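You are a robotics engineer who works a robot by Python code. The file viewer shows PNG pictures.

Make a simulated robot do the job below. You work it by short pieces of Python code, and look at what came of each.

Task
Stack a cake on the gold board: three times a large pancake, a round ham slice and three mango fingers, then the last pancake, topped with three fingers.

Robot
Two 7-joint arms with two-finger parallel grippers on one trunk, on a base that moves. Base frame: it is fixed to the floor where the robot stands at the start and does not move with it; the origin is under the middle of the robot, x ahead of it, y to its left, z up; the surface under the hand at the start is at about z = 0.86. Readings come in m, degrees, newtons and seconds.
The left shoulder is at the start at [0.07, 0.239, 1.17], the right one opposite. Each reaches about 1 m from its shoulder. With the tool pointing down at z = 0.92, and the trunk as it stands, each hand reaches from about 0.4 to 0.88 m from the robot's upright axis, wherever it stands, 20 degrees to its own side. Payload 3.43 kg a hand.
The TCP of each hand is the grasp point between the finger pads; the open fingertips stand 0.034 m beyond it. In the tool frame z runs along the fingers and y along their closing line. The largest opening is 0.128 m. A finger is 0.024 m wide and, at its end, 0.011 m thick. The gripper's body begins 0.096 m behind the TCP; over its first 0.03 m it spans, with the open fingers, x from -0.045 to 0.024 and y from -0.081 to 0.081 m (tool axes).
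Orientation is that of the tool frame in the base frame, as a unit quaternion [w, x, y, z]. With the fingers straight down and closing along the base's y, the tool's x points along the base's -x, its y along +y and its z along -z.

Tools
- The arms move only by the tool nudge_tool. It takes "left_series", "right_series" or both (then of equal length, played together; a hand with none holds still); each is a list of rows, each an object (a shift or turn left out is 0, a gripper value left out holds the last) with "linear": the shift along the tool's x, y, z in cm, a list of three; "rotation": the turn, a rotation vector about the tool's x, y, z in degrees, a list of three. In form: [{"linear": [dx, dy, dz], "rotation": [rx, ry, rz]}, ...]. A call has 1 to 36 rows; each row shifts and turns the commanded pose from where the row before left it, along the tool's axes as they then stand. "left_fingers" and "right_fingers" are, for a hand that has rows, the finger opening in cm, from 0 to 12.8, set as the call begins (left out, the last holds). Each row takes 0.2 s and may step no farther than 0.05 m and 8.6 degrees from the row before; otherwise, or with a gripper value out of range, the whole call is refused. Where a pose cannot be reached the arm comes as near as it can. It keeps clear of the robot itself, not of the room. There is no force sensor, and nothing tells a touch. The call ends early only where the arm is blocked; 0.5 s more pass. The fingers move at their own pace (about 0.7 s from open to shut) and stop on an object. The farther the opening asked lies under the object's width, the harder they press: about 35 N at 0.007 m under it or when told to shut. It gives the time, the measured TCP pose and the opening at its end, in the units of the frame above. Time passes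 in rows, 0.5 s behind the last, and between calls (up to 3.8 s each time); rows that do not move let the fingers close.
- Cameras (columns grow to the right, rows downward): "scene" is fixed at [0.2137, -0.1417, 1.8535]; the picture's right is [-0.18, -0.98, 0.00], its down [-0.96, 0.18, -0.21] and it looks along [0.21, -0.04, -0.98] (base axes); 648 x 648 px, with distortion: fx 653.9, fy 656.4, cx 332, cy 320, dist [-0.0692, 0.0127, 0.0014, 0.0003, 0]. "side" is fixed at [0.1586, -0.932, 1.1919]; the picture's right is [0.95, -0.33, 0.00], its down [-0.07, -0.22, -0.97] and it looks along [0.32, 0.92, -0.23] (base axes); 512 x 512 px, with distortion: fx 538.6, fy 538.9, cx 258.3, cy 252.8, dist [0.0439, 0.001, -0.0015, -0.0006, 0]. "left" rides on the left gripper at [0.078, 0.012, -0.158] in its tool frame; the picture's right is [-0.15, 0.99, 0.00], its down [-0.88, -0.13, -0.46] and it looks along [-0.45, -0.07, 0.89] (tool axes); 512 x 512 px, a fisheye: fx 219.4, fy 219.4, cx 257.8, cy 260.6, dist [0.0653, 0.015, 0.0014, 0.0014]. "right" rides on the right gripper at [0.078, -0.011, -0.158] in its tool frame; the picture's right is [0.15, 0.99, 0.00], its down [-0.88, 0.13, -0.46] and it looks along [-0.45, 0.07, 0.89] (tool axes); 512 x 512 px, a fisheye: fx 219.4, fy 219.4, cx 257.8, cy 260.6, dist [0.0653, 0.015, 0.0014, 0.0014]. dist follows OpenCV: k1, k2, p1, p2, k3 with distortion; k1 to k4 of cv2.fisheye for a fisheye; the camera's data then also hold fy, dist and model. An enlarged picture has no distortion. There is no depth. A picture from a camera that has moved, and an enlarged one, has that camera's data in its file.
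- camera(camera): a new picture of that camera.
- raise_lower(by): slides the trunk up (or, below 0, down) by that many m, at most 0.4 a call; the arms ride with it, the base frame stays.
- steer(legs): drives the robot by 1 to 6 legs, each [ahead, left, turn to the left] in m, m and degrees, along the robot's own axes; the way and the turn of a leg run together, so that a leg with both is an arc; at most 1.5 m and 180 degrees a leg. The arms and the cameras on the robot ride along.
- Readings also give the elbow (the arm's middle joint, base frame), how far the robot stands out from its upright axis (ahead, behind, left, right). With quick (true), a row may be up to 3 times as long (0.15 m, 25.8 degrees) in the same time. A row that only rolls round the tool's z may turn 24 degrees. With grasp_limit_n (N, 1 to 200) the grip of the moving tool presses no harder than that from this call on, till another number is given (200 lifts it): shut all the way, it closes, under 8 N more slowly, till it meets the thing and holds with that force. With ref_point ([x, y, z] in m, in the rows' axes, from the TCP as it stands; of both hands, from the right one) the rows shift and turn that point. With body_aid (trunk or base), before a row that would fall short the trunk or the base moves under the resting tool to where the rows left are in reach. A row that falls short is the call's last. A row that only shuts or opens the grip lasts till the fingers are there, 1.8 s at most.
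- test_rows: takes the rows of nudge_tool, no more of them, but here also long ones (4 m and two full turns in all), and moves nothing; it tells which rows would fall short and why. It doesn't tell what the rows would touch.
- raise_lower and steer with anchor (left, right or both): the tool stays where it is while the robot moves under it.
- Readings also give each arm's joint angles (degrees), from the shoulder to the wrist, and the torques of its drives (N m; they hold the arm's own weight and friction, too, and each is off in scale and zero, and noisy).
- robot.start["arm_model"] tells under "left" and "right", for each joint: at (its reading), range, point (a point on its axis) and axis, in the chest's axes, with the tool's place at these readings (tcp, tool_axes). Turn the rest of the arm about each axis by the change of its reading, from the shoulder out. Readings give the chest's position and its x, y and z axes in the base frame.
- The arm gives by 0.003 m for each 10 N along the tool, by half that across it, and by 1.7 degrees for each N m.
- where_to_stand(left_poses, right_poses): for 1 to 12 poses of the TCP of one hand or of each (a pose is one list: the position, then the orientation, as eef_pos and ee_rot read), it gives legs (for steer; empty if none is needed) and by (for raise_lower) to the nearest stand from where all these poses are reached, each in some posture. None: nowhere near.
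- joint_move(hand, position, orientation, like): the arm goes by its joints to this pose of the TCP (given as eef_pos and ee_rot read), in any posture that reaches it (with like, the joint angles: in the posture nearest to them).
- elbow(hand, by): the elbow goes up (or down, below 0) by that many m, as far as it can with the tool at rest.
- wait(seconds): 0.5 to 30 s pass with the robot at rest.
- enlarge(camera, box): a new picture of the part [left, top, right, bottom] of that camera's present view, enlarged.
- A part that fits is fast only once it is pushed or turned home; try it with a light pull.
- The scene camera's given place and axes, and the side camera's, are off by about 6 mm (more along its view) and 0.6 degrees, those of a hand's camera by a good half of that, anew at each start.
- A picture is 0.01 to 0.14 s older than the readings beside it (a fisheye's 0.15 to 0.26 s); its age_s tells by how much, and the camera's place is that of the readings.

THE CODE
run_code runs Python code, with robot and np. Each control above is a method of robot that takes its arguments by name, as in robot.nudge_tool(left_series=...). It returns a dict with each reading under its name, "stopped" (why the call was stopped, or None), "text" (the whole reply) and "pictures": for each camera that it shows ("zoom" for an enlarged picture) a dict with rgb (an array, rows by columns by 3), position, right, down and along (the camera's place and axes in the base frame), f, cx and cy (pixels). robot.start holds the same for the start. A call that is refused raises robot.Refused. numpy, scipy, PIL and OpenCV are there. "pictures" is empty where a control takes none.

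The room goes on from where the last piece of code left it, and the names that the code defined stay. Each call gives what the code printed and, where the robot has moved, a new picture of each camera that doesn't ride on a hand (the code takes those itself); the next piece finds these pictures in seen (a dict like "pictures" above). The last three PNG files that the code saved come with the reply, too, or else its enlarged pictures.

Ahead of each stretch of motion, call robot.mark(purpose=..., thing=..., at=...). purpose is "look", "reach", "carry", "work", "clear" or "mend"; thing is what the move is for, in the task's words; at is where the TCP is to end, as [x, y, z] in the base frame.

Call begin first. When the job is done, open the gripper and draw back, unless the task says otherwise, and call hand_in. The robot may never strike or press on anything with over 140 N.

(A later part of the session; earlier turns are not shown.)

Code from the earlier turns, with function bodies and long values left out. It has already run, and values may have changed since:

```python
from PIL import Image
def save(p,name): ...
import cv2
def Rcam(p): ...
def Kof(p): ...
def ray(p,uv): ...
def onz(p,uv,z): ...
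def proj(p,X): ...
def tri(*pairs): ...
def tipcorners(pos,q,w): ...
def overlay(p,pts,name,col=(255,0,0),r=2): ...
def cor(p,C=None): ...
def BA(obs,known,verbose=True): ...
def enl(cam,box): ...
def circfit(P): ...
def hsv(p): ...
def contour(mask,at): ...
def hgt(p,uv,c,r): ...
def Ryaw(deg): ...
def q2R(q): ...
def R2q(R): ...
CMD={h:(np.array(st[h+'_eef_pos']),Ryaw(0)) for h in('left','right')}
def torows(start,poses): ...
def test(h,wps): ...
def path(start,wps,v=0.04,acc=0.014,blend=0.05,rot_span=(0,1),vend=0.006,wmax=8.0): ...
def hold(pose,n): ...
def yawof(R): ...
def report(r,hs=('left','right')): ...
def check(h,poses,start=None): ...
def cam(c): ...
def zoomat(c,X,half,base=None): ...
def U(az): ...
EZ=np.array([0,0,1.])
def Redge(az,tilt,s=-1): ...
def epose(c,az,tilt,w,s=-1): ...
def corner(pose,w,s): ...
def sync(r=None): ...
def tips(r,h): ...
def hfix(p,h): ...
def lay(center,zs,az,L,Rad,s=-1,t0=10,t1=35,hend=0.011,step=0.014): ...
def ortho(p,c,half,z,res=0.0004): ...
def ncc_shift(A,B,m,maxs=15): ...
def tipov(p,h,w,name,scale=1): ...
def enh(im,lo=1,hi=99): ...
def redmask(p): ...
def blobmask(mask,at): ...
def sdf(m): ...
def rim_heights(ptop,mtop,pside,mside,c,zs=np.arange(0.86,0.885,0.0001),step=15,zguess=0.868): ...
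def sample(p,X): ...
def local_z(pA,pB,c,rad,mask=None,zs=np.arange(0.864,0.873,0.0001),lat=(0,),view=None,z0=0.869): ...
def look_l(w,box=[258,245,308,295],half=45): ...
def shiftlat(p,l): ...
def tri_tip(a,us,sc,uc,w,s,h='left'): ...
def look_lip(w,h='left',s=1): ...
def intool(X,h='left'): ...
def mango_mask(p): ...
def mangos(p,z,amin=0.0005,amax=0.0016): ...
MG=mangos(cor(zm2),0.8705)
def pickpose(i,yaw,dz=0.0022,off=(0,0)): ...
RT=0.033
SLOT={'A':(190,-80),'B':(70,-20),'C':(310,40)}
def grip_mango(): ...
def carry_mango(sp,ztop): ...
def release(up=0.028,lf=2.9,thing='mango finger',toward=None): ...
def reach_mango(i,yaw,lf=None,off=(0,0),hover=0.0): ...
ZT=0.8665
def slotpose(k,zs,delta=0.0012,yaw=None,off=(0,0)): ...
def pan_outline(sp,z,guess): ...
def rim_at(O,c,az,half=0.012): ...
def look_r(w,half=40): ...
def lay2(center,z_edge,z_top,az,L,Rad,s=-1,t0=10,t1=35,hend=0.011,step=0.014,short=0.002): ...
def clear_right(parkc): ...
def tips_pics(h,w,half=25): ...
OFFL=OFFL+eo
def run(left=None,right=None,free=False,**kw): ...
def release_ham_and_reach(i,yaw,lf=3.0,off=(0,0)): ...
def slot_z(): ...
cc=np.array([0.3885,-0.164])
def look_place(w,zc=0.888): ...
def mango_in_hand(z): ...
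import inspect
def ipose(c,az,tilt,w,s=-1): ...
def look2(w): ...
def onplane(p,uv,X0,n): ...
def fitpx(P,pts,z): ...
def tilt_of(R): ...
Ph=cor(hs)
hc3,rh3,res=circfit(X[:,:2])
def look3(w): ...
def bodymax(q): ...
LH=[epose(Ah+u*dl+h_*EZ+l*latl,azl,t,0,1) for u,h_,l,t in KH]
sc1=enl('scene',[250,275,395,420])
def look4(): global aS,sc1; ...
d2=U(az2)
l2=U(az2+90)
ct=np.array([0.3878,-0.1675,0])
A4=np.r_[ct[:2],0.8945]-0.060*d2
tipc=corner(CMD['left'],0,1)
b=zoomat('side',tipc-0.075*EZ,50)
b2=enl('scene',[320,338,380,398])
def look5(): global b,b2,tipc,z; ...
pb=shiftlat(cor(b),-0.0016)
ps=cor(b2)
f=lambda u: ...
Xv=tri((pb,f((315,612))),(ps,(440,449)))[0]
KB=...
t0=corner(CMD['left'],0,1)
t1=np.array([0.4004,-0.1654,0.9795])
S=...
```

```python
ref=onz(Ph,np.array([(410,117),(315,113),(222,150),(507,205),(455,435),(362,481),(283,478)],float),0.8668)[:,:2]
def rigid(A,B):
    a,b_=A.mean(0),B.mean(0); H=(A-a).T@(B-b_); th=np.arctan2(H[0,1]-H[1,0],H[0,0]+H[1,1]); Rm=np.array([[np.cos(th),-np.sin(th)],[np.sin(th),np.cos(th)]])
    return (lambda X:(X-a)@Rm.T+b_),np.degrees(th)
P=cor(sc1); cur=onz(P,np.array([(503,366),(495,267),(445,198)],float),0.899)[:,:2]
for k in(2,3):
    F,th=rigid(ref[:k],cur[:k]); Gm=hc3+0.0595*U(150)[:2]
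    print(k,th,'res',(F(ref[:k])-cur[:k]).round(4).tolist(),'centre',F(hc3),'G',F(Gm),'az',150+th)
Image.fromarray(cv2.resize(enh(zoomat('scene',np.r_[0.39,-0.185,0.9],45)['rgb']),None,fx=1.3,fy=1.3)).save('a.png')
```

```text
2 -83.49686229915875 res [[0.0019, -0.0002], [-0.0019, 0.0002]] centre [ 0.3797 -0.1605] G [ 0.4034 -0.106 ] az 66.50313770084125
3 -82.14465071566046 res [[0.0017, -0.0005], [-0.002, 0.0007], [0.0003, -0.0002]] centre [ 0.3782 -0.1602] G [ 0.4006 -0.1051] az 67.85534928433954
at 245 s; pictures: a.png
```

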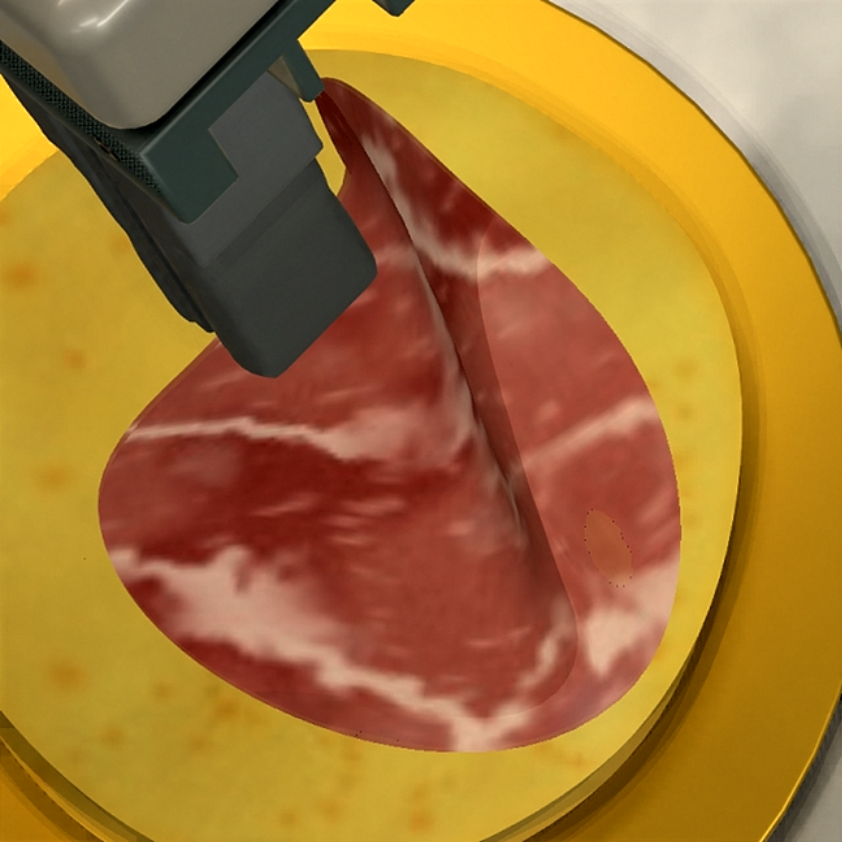

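```python
a5=35; d5=U(a5); l5=U(a5+90); td=np.array([0.3625,-0.1945,1.0085])
UP=[epose(np.array(q[:3]),a5,q[3],0,1) for q in[(0.394,-0.172,0.987,19),(0.381,-0.184,1.001,13),(0.368,-0.193,1.013,7),(0.361,-0.1955,1.019,3.5),(0.360,-0.196,1.018,3.5),(0.361,-0.1955,1.014,4)]]
DN=[epose(td+u*d5+l*l5+dz*EZ,a5,t,0,1) for u,l,dz,t in[(0,0,0,5.5),(0.008,0,-0.007,9),(0.020,0,-0.015,13),(0.034,-0.001,-0.023,17.5),(0.046,-0.003,-0.028,21),(0.051,-0.004,-0.029,22.5)]]
assert check('left',UP+DN)
robot.mark(purpose='mend',thing='round ham slice',at=list(DN[-1][0]))
r=run(left=UP+DN)
look4()
```

```text
left 12 every row is in reach
left pos [0.4165, -0.1588, 1.0118] err mm [-0.7  2.3  0.9] rot err [ 0.17 -0.23  0.04] yaw -55.0 grip 0.0017 q [90.7, 2.9, -81.0, 100.8, -71.7, 83.3, -136.7] tq [22.72, -1.18, 7.44, -2.1, 0.48, -0.11, -0.08]
t 247.8 stopped None chest [0.0042, -0.0011, 1.1687]
at 248 s; pictures: scene, side, a.png, b.png, c.png
```

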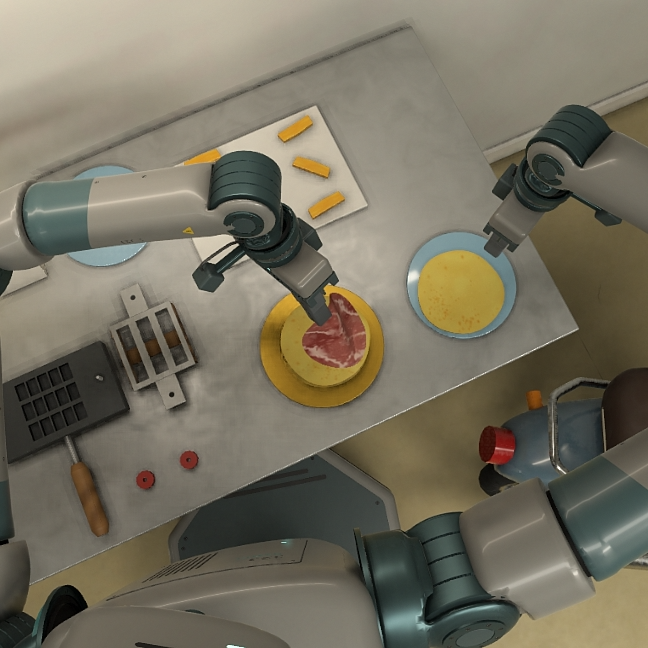

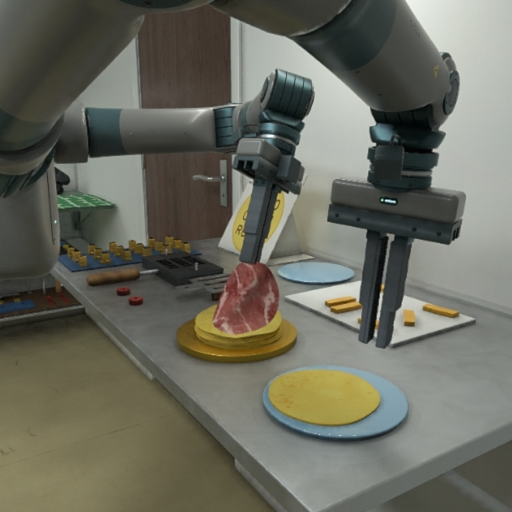

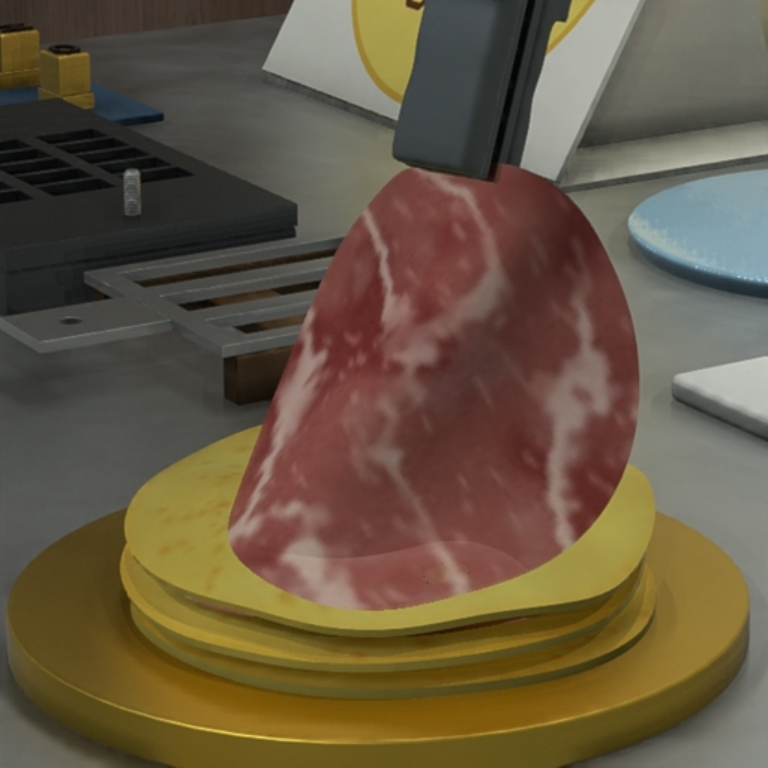

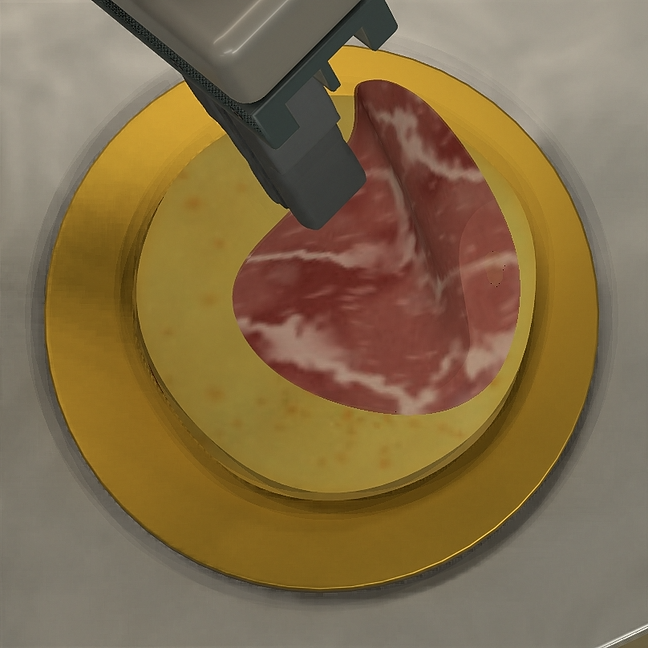

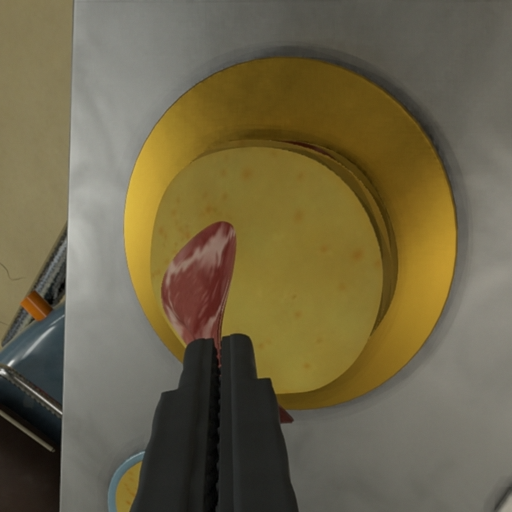

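```python
P=cor(sc1); cur=onz(P,np.array([(509,349),(515,252)],float),0.896)[:,:2]
F,th=rigid(ref[:2],cur); print(th,'res',(F(ref[:2])-cur).round(4).tolist(),'centre',F(hc3),'G',F(Gm),'az',150+th)
rimp=onz(P,np.array([(492,380),(509,349),(518,310),(519,280),(515,252),(508,228)],float),0.896)[:,:2]
print(np.linalg.norm(rimp-F(hc3),axis=1))
Image.fromarray(cv2.resize(enh(zoomat('scene',np.r_[0.39,-0.19,0.9],45)['rgb']),None,fx=1.3,fy=1.3)).save('a.png')
```

```text
-91.5880681965771 res [[0.0016, -0.0004], [-0.0016, 0.0004]] centre [ 0.3928 -0.1682] G [ 0.424  -0.1175] az 58.4119318034229
[0.0625 0.0628 0.0622 0.0617 0.0611 0.0607]
at 248 s; pictures: a.png
```

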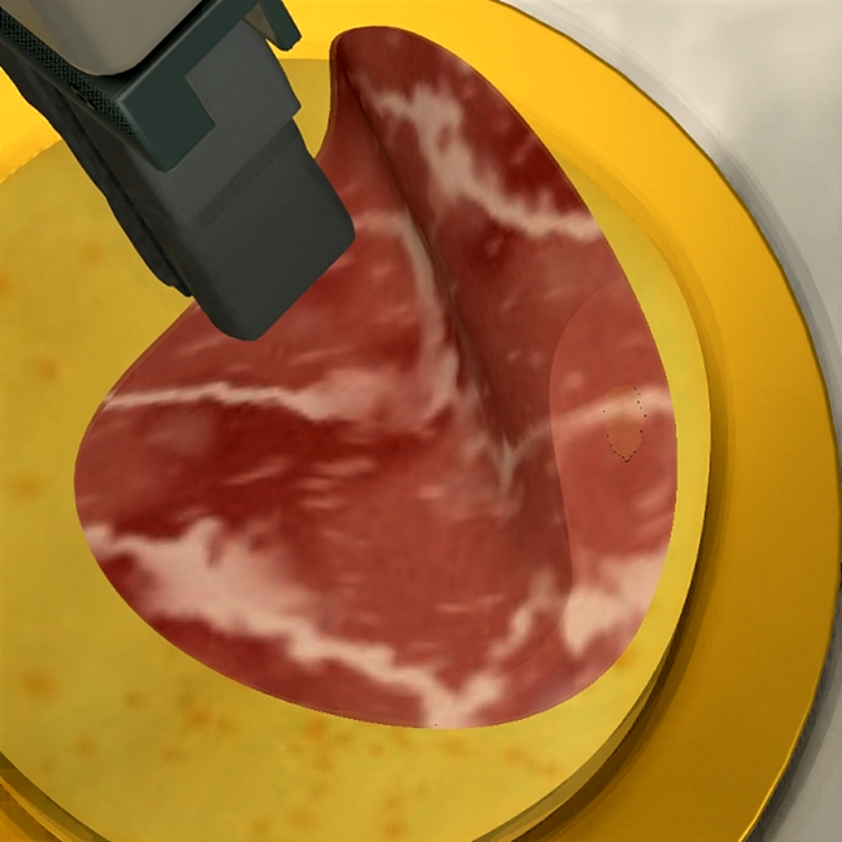

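```python
A6=np.r_[F(hc3)-0.0615*U(58.4)[:2],0.8945]; d6=U(61); l6=U(151)
t_=corner(CMD['left'],0,1); print((t_-A6)@d6,(t_-A6)@l6,t_[2]-A6[2])
KB=[(0.064,0.084,-0.012,21.5,38),(0.058,0.081,-0.005,20,44),(0.053,0.077,0.001,18.5,49),(0.052,0.074,0.003,18,52)]
S=[epose(A6+u*d6+h_*EZ+l*l6,a_,t,0,1) for u,h_,l,t,a_ in KB]
assert check('left',S)
robot.mark(purpose='carry',thing='round ham slice',at=[0.42,-0.11,0.937])
r=run(left=S)
look4()
```

```text
0.06778766866522432 -0.014985321396440793 0.08500000000000008
left 4 every row is in reach
left pos [0.3876, -0.1637, 1.0033] err mm [-2.1  1.6  2.5] rot err [-0.08  0.15 -0.05] yaw -38.0 grip 0.0016 q [93.3, 2.5, -84.7, 109.5, -78.7, 77.0, -111.3] tq [22.24, -0.36, 7.1, -1.14, 0.27, -0.32, 0.09]
t 249.3 stopped None chest [0.0041, -0.0018, 1.174]
at 249 s; pictures: scene, side, a.png, b.png, c.png
```

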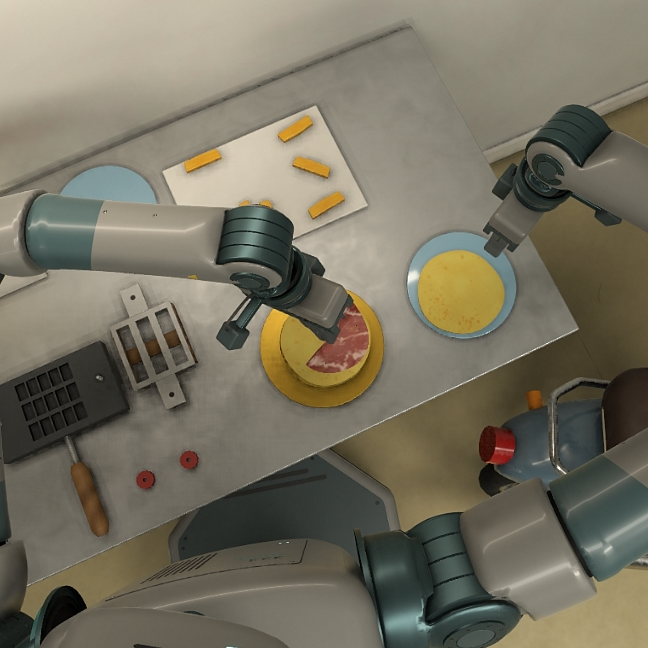

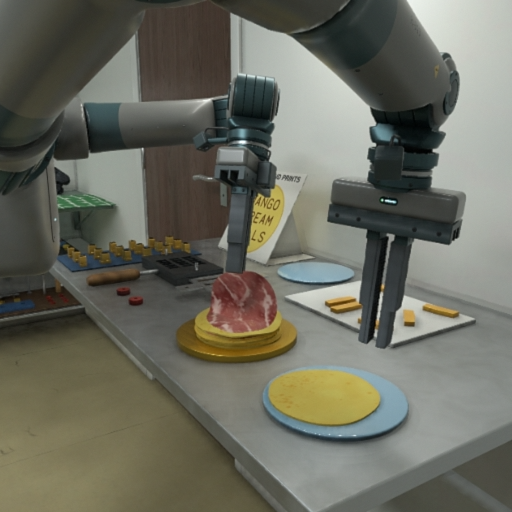

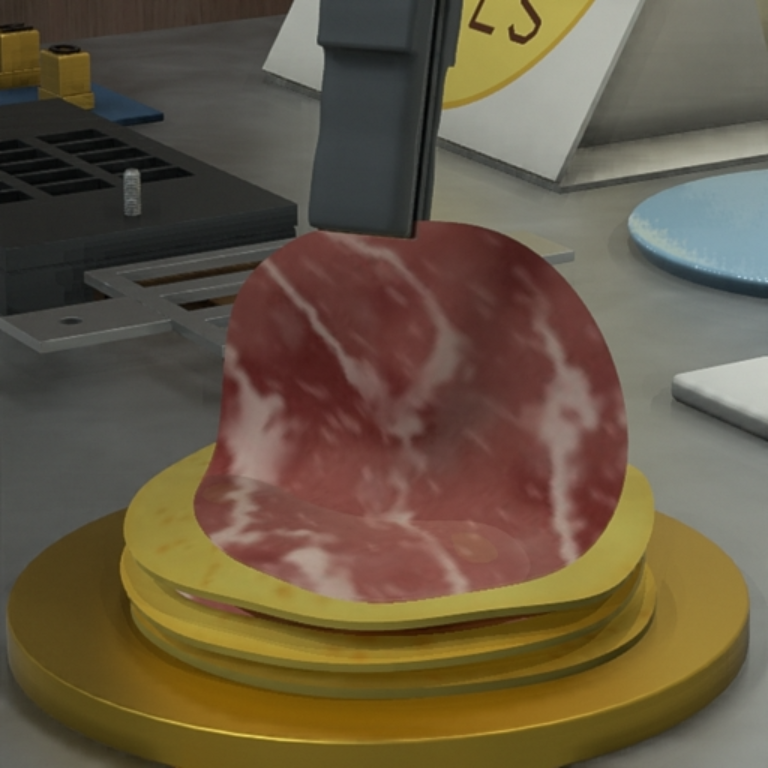

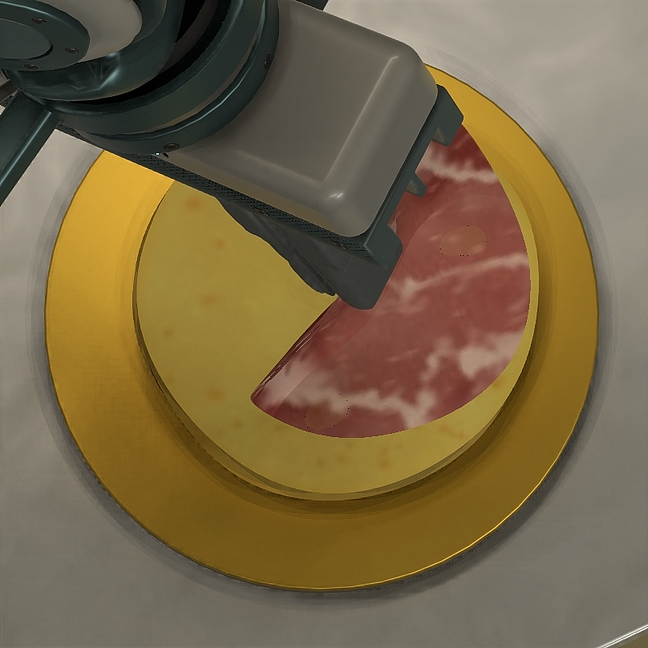

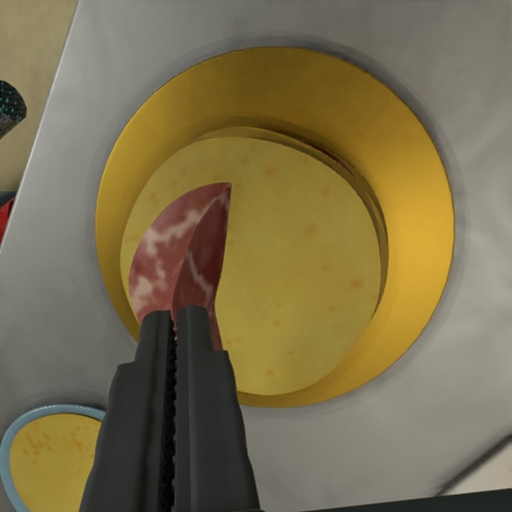

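```python
P=cor(sc1); cur=onz(P,np.array([(515,345),(526,257),(499,178),(420,426)],float),0.898)[:,:2]
F,th=rigid(ref[:4],cur); print(th,'res',(F(ref[:4])-cur).round(4).tolist(),'centre',F(hc3),'G',F(Gm),'az',150+th)
print(fitpx(P,[(137,285),(538,290),(335,493),(160,200),(478,433),(200,430),(528,220)],0.896))
```

```text
-96.16181787772003 res [[0.0001, -0.0002], [-0.0004, -0.0005], [0.0017, -0.0004], [-0.0014, 0.0011]] centre [ 0.3961 -0.1727] G [ 0.4312 -0.1247] az 53.838182122279974
(array([ 0.3892, -0.1693]), np.float64(0.06683817632147489), np.float64(0.0012192790909135859))
at 249 s; pictures: none, as the robot has not moved
```

```python
A7=np.r_[F(hc3)-0.0615*U(54)[:2],0.8945]; d7=U(54); l7=U(144)
t_=corner(CMD['left'],0,1); print((t_-A7)@d7,(t_-A7)@l7,t_[2]-A7[2])
KB=[(0.056,0.077,0.014,18.5,55),(0.062,0.081,0.023,19.5,59),(0.066,0.082,0.029,20.5,62)]
S=[epose(A7+u*d7+h_*EZ+l*l7,a_,t,0,1) for u,h_,l,t,a_ in KB]
assert check('left',S)
robot.mark(purpose='carry',thing='round ham slice',at=[0.42,-0.11,0.937])
r=run(left=S)
look4()
```

```text
0.05321041361310781 0.00991563684004232 0.07400000000000007
left 3 every row is in reach
left pos [0.3807, -0.1397, 1.0076] err mm [-0.2  1.8 -0.7] rot err [-0.19 -0.17  0.17] yaw -28.0 grip 0.0016 q [93.5, 7.5, -84.1, 116.9, -81.3, 73.7, -98.3] tq [21.49, 0.0, 7.36, -1.61, -0.08, -0.28, 0.08]
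t 250.5 stopped None chest [0.0041, -0.0015, 1.174]
at 251 s; pictures: scene, side, a.png, b.png, c.png
```

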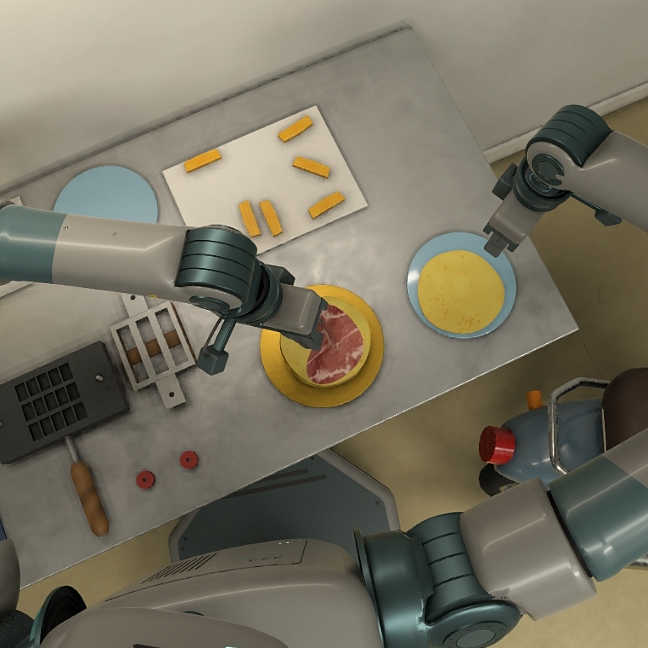

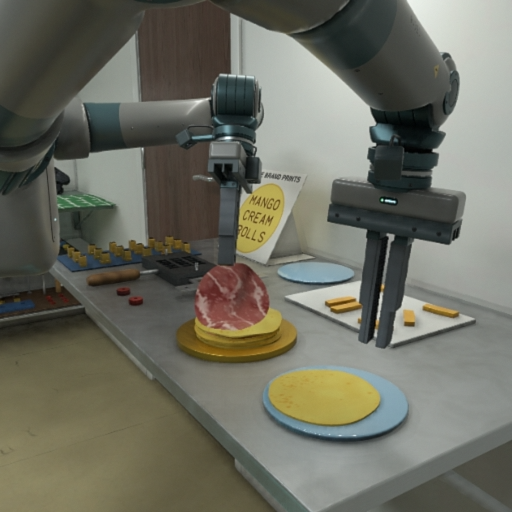

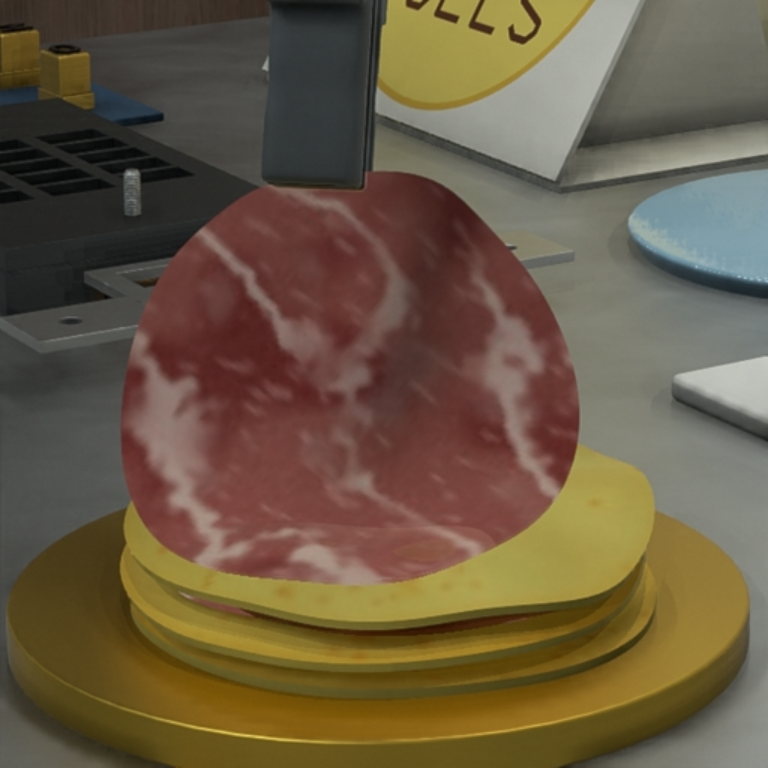

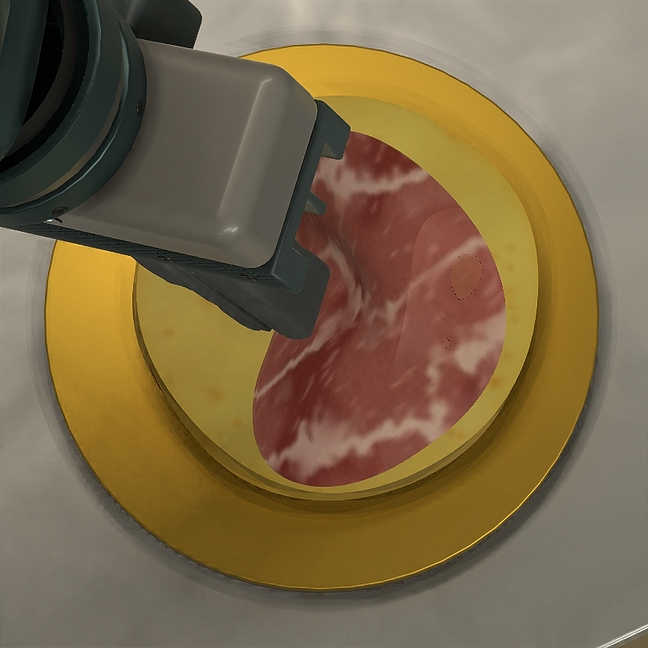

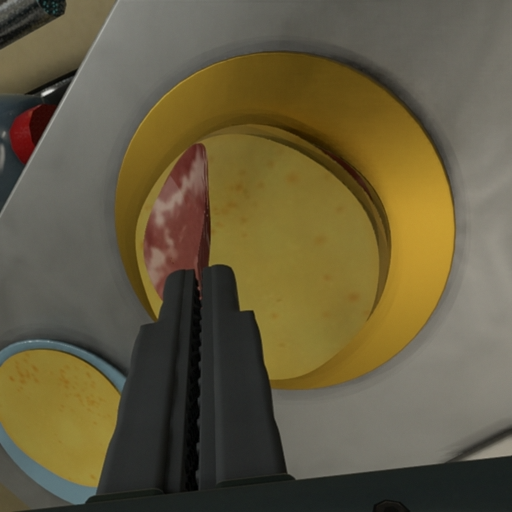

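```python
P=cor(sc1); cur=onz(P,np.array([(504,325),(481,240),(440,428)],float),0.898)[:,:2]
rf_=ref[[0,1,3]]
F,th=rigid(rf_,cur); print(th,'res',(F(rf_)-cur).round(4).tolist(),'centre',F(hc3),'G',F(Gm),'az',150+th,'far',F(hc3-0.0615*U(150)[:2]))
print(corner(CMD['left'],0,1))
```

```text
-76.64935987795337 res [[0.0012, 0.0005], [0.0012, -0.0013], [-0.0023, 0.0008]] centre [ 0.3856 -0.1604] G [ 0.4026 -0.1034] az 73.35064012204663 far [ 0.368  -0.2193]
[ 0.3753 -0.152   0.9765]
at 251 s; pictures: none, as the robot has not moved
```

```python
A8=np.array([0.368,-0.2193,0.8945]); d8=U(70); l8=U(160)
t_=corner(CMD['left'],0,1); print((t_-A8)@d8,(t_-A8)@l8,t_[2]-A8[2])
KB=[(0.063,0.077,0.013,20.5,62),(0.061,0.069,0.007,21,61),(0.068,0.059,0.003,23.5,60),(0.080,0.047,0.001,26.5,60),(0.092,0.035,0.0005,29.5,60),(0.103,0.0235,0.0005,32.5,60),(0.1095,0.0168,0.0005,34.3,60),(0.1118,0.0143,0.0005,35,60)]
S=[epose(A8+u*d8+h_*EZ+l*l8,a_,t,0,1) for u,h_,l,t,a_ in KB]
assert check('left',S)
robot.mark(purpose='carry',thing='round ham slice',at=list(S[-1][0]))
r=run(left=S)
look4()
```

```text
0.065680445485417 0.016174809808105144 0.08199999999999985
left 8 every row is in reach
left pos [0.4153, -0.0949, 0.9375] err mm [-0.2  2.3  0.8] rot err [0.   0.27 0.02] yaw -30.0 grip 0.0016 q [80.4, 20.6, -84.3, 116.6, -81.6, 64.3, -117.6] tq [22.22, -0.85, 6.84, -0.54, 0.34, -0.53, 0.14]
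t 252.8 stopped None chest [0.0038, -0.0014, 1.166]
at 253 s; pictures: scene, side, a.png, b.png, c.png
```

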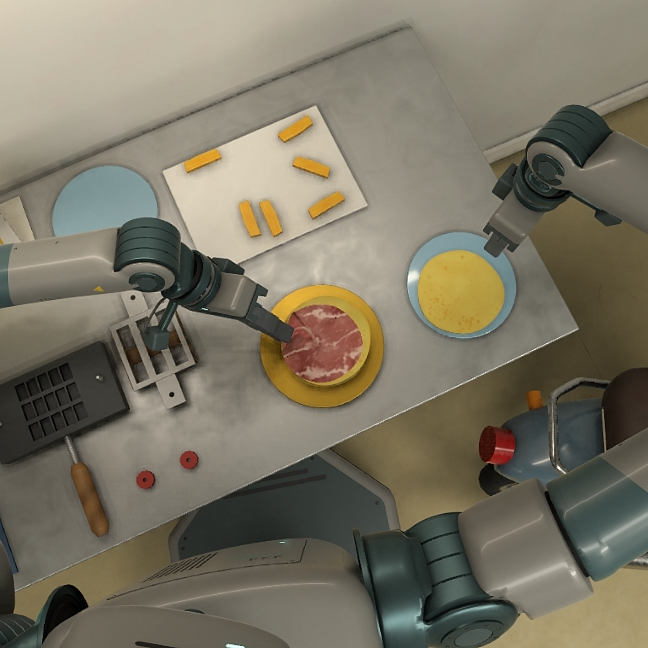

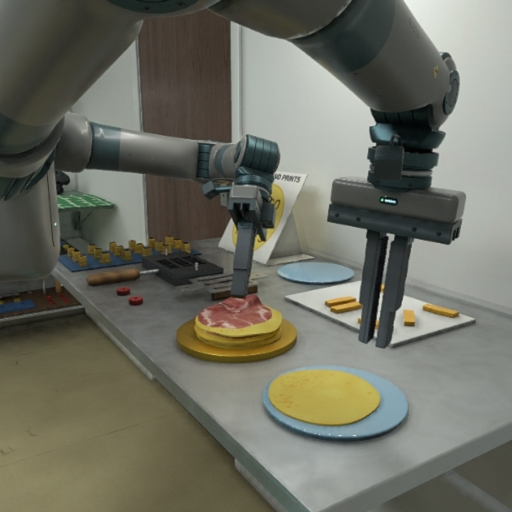

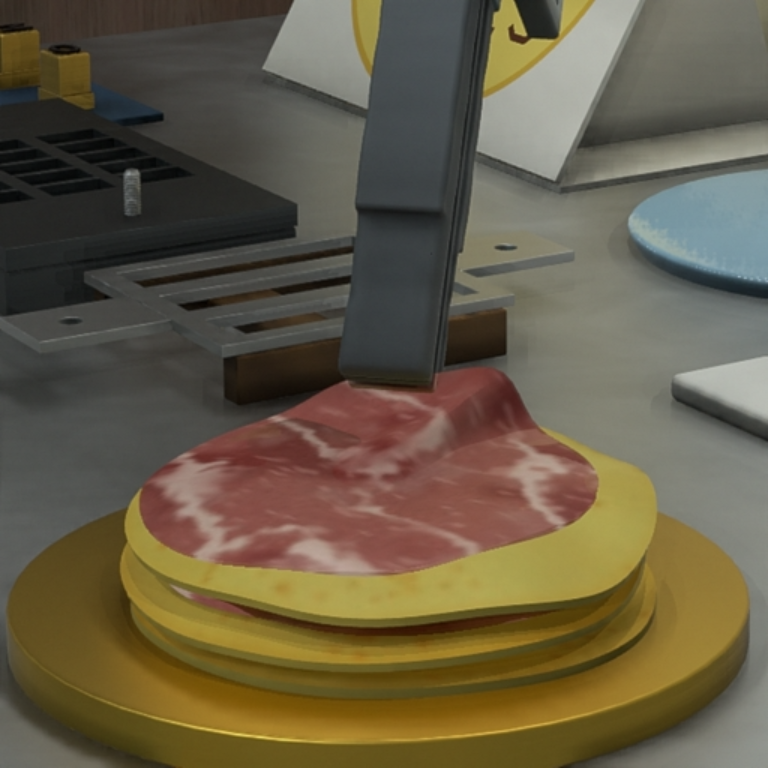

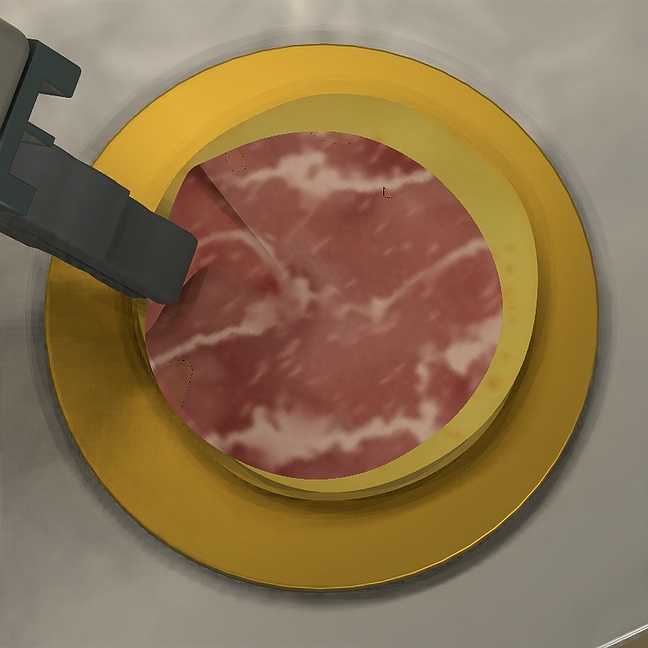

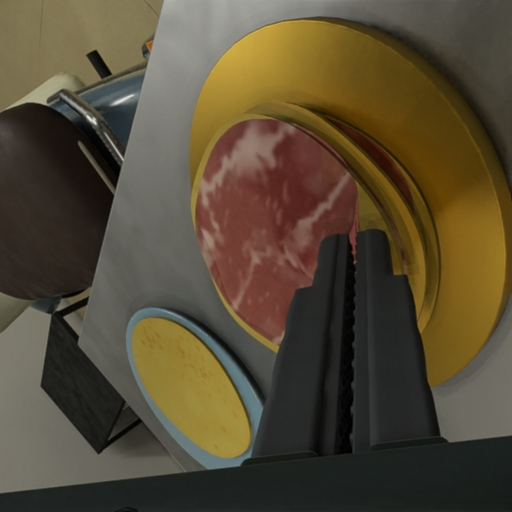

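```python
p,R=CMD['left']; dl=U(62); ll=U(152)
S=[(p+0.003*ll+0.0005*dl-0.0005*EZ,R),(p+0.0055*ll+0.001*dl-0.0015*EZ,R)]
assert check('left',S)
robot.mark(purpose='carry',thing='round ham slice',at=list(S[-1][0]))
r=run(left=S,quiet=True)
sc0=enl('scene',[250,275,395,420])
p,R=CMD['left']
C1=hold((p,R),1)+[(p+0.007*dl-0.0005*EZ,R),(p+0.017*dl,R),(p+0.03*dl+0.006*EZ,R)]
assert check('left',C1)
robot.mark(purpose='clear',thing='round ham slice',at=list(C1[-1][0]))
run(left=C1,lf=0.7,grasp_limit_n=8)
aS=enl('side',[185,262,285,362]); Image.fromarray(cv2.resize(aS['rgb'],None,fx=1.8,fy=1.8)).save('a.png'); sc1=enl('scene',[250,275,395,420]); save(sc1,'b.png'); save(sc0,'c.png')
```

```text
left 2 every row is in reach
left 4 every row is in reach
left pos [0.4237, -0.0634, 0.942] err mm [-1.5  3.8  0.8] rot err [-0.11 -0.15  0.15] yaw -30.0 grip 0.0083 q [80.3, 25.0, -83.2, 118.1, -79.8, 65.6, -120.7] tq [20.74, -0.72, 6.62, 0.46, 0.33, -0.46, -0.03]
t 255.3 stopped None chest [0.0038, -0.0013, 1.166]
at 255 s; pictures: scene, side, a.png, b.png, c.png
```

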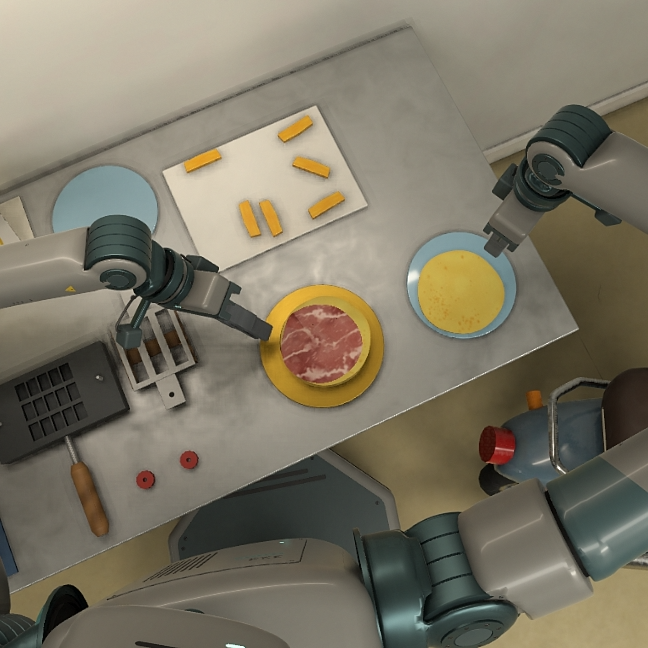

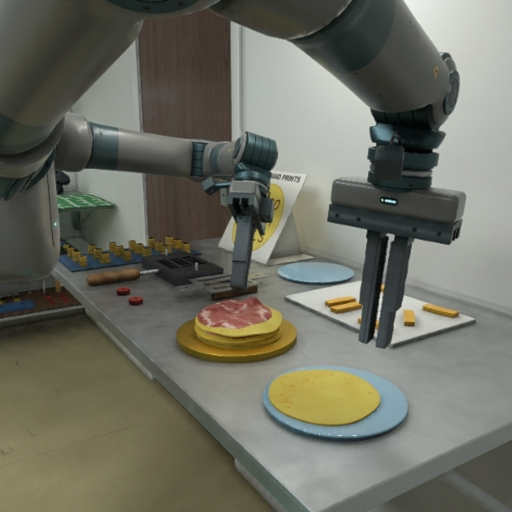

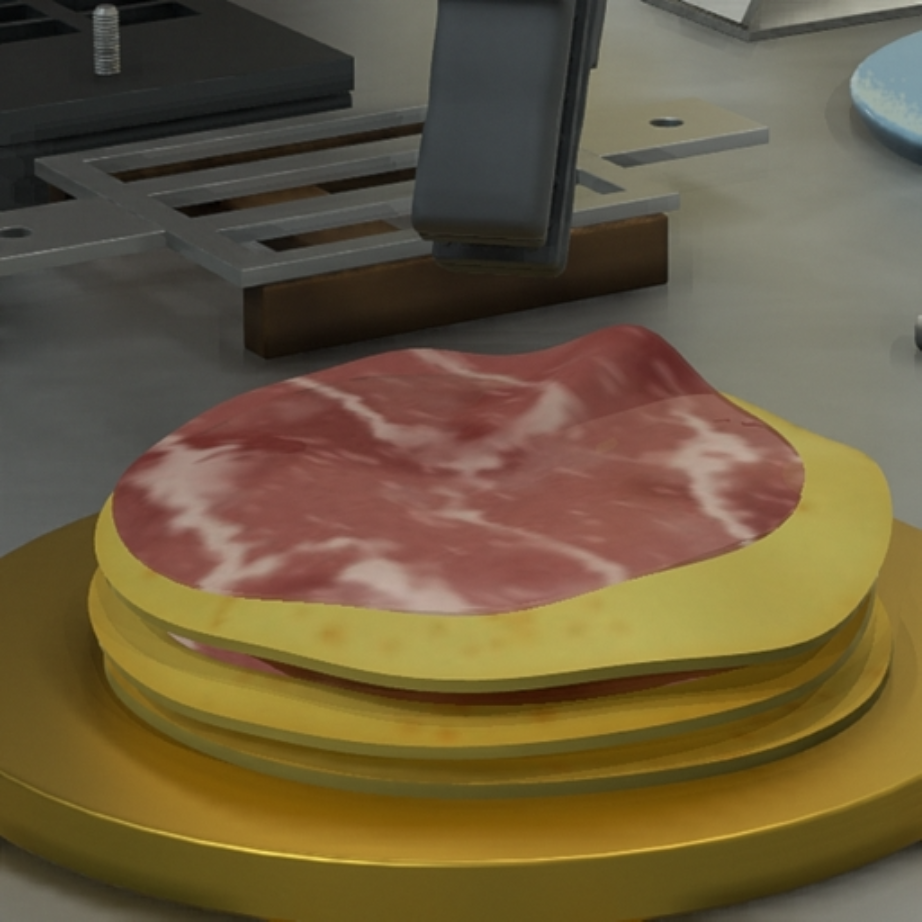

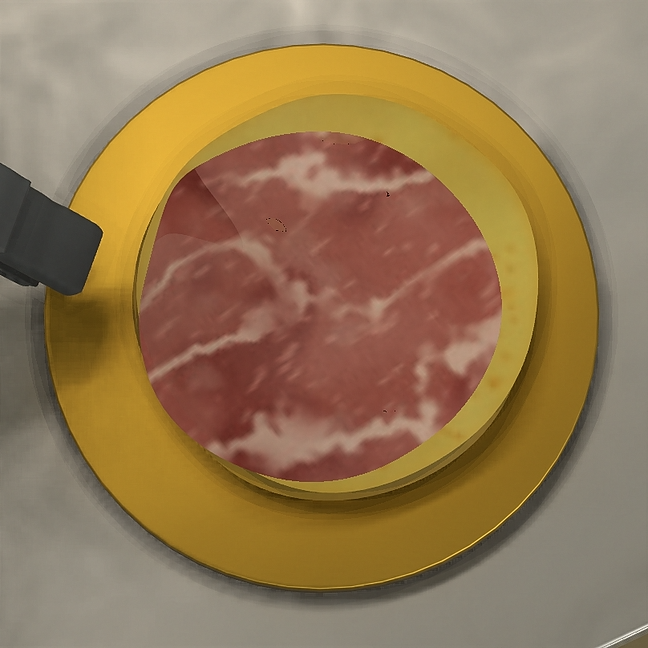

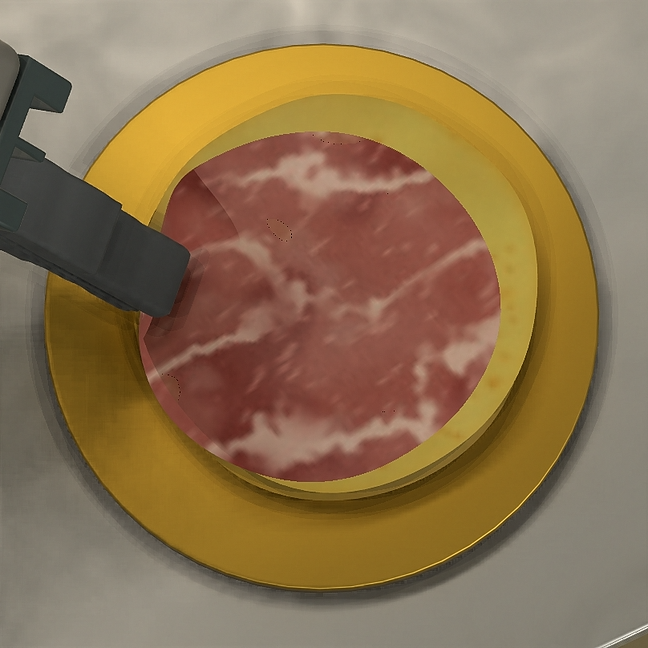

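```python
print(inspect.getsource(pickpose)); print(MG, SLOT, cc, RT, OFFL, ZT)
zlo=0.894; slot_z()
P=cor(sc1); print('ham',fitpx(P,[(139,325),(501,300),(320,131),(315,481),(205,445),(450,425),(440,180),(215,158)],0.9))
for a_,rr in((55,0.02),(55,0.035),(55,0.05),(75,0.035),(95,0.035),(35,0.035)):
    print(a_,rr,local_z(P,cor(aS),np.array([0.385,-0.163])+rr*U(a_)[:2],0.006,lat=(-0.0016,),zs=np.arange(0.894,0.914,0.0002),z0=0.902))
tp_=enl('scene',[150,90,380,290]); print(mangos(cor(tp_),ZT+0.009))
```

```text
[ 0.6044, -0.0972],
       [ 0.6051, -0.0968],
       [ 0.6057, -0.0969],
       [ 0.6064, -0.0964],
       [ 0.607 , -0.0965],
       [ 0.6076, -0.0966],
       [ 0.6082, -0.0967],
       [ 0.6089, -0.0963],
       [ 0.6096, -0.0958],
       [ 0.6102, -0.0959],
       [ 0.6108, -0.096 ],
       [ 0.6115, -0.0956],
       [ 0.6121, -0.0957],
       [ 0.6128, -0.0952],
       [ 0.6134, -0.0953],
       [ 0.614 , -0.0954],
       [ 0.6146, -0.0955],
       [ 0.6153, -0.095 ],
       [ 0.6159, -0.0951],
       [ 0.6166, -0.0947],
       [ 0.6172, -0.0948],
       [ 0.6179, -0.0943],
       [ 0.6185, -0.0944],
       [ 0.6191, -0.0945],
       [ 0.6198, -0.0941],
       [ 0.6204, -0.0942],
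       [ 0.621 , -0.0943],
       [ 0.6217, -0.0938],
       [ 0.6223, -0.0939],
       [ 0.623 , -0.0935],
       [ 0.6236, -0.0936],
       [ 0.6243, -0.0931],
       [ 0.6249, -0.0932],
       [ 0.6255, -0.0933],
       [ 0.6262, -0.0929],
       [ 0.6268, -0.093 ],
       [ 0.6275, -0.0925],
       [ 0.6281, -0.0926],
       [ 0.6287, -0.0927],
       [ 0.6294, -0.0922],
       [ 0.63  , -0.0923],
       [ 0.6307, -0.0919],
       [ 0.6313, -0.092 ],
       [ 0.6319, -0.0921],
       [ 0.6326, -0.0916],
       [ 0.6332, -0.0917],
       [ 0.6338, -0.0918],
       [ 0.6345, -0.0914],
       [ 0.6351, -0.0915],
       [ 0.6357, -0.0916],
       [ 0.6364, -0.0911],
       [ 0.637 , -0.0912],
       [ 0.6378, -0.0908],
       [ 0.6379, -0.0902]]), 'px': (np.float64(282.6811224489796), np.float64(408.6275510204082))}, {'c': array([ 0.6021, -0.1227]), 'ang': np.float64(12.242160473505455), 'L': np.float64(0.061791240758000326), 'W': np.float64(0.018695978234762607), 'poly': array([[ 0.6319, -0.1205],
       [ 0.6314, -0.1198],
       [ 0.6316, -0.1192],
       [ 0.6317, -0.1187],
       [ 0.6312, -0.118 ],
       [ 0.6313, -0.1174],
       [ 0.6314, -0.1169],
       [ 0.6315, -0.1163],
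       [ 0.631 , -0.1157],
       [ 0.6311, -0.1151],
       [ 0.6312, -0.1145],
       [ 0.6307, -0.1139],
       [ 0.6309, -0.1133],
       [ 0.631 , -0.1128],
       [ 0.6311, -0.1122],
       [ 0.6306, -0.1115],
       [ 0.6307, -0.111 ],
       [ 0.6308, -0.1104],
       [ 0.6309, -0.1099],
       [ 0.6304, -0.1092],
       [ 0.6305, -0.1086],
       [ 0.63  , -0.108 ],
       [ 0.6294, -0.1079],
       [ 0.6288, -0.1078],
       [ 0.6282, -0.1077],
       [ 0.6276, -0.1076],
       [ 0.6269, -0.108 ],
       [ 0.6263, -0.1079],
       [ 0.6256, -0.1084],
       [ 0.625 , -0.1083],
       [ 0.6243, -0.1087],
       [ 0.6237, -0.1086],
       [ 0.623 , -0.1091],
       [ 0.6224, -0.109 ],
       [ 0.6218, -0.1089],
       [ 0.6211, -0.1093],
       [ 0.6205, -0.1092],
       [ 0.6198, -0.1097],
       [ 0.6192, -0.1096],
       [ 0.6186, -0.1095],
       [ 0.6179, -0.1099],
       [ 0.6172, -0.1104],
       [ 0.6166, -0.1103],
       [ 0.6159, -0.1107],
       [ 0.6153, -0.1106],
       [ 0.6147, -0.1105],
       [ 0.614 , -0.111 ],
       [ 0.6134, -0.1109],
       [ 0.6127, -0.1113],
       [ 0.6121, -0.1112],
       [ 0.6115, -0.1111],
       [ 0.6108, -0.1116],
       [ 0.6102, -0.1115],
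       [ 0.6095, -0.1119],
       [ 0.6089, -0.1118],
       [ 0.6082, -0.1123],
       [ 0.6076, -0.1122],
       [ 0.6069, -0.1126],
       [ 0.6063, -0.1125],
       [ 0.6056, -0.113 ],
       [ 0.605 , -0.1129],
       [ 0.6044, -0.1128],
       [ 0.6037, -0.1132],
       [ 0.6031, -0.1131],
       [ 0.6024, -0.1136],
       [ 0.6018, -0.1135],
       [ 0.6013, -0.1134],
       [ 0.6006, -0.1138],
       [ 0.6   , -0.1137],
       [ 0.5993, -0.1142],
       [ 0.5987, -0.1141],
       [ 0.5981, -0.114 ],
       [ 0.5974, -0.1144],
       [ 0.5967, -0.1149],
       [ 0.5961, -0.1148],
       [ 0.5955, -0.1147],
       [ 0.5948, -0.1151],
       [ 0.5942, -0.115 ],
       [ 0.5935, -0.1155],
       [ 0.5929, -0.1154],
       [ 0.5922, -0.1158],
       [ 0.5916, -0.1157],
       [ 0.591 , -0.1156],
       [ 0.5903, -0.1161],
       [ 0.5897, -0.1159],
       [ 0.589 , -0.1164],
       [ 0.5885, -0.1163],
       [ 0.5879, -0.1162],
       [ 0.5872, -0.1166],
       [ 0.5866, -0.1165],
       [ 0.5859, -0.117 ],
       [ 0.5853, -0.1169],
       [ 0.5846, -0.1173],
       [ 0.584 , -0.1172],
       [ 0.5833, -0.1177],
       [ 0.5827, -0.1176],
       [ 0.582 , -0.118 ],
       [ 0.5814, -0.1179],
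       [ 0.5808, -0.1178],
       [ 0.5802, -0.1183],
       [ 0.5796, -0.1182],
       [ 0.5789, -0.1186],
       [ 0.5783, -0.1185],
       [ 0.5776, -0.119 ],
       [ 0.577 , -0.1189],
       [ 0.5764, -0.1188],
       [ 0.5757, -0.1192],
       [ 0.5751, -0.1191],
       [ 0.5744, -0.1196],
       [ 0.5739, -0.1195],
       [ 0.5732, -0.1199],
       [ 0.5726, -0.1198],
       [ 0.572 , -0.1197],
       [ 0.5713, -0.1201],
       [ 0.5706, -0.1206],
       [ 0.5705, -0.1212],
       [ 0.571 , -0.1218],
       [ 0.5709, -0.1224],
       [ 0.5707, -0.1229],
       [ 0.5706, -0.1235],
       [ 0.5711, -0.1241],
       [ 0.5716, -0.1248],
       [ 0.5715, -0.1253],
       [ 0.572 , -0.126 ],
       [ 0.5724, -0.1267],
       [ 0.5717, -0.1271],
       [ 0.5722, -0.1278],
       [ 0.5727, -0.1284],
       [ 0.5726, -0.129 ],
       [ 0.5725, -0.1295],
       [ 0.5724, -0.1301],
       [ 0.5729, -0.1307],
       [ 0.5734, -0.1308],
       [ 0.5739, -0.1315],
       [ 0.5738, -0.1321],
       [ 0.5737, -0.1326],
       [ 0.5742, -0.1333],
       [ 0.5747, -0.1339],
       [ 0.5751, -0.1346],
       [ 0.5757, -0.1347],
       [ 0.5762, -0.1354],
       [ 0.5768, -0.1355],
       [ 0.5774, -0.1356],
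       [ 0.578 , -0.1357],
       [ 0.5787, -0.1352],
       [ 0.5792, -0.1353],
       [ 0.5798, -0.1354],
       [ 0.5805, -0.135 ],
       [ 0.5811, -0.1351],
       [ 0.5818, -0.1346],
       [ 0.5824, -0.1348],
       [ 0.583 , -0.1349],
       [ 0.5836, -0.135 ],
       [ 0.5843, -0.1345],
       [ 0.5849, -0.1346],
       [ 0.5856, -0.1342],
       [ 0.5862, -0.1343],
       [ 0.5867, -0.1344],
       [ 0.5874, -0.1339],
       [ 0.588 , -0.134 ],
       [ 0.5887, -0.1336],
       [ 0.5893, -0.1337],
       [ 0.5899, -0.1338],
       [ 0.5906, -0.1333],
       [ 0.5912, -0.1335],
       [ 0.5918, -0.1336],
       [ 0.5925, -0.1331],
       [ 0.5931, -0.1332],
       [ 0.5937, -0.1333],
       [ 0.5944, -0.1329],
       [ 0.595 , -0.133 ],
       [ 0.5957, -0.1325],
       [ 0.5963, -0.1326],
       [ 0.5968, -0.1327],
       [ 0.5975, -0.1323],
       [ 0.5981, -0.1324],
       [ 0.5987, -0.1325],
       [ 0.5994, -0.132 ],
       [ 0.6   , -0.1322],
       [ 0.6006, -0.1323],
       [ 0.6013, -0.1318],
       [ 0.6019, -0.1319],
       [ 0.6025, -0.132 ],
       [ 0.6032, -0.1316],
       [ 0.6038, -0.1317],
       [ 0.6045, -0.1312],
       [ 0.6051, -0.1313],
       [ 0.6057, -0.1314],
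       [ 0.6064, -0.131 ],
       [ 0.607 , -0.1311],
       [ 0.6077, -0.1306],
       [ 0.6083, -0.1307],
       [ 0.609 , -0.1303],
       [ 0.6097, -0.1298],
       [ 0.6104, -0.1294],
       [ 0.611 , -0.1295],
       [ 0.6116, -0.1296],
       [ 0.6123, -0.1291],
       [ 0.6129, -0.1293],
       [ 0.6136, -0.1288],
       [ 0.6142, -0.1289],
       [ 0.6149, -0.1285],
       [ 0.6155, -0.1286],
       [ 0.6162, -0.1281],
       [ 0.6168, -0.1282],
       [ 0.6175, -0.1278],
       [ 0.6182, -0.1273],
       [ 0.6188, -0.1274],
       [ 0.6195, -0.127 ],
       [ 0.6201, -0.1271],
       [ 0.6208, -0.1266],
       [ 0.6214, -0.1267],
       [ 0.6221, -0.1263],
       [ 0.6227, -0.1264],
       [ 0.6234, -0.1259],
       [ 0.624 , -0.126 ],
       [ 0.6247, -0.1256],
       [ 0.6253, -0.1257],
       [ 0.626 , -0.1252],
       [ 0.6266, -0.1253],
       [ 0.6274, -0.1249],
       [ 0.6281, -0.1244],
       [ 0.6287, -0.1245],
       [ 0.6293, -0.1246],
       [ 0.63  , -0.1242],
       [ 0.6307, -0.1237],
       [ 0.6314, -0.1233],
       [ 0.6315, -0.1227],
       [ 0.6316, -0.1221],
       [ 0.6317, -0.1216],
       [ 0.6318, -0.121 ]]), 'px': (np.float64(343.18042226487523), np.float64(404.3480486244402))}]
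at 255 s; pictures: 694_zoom.png
```

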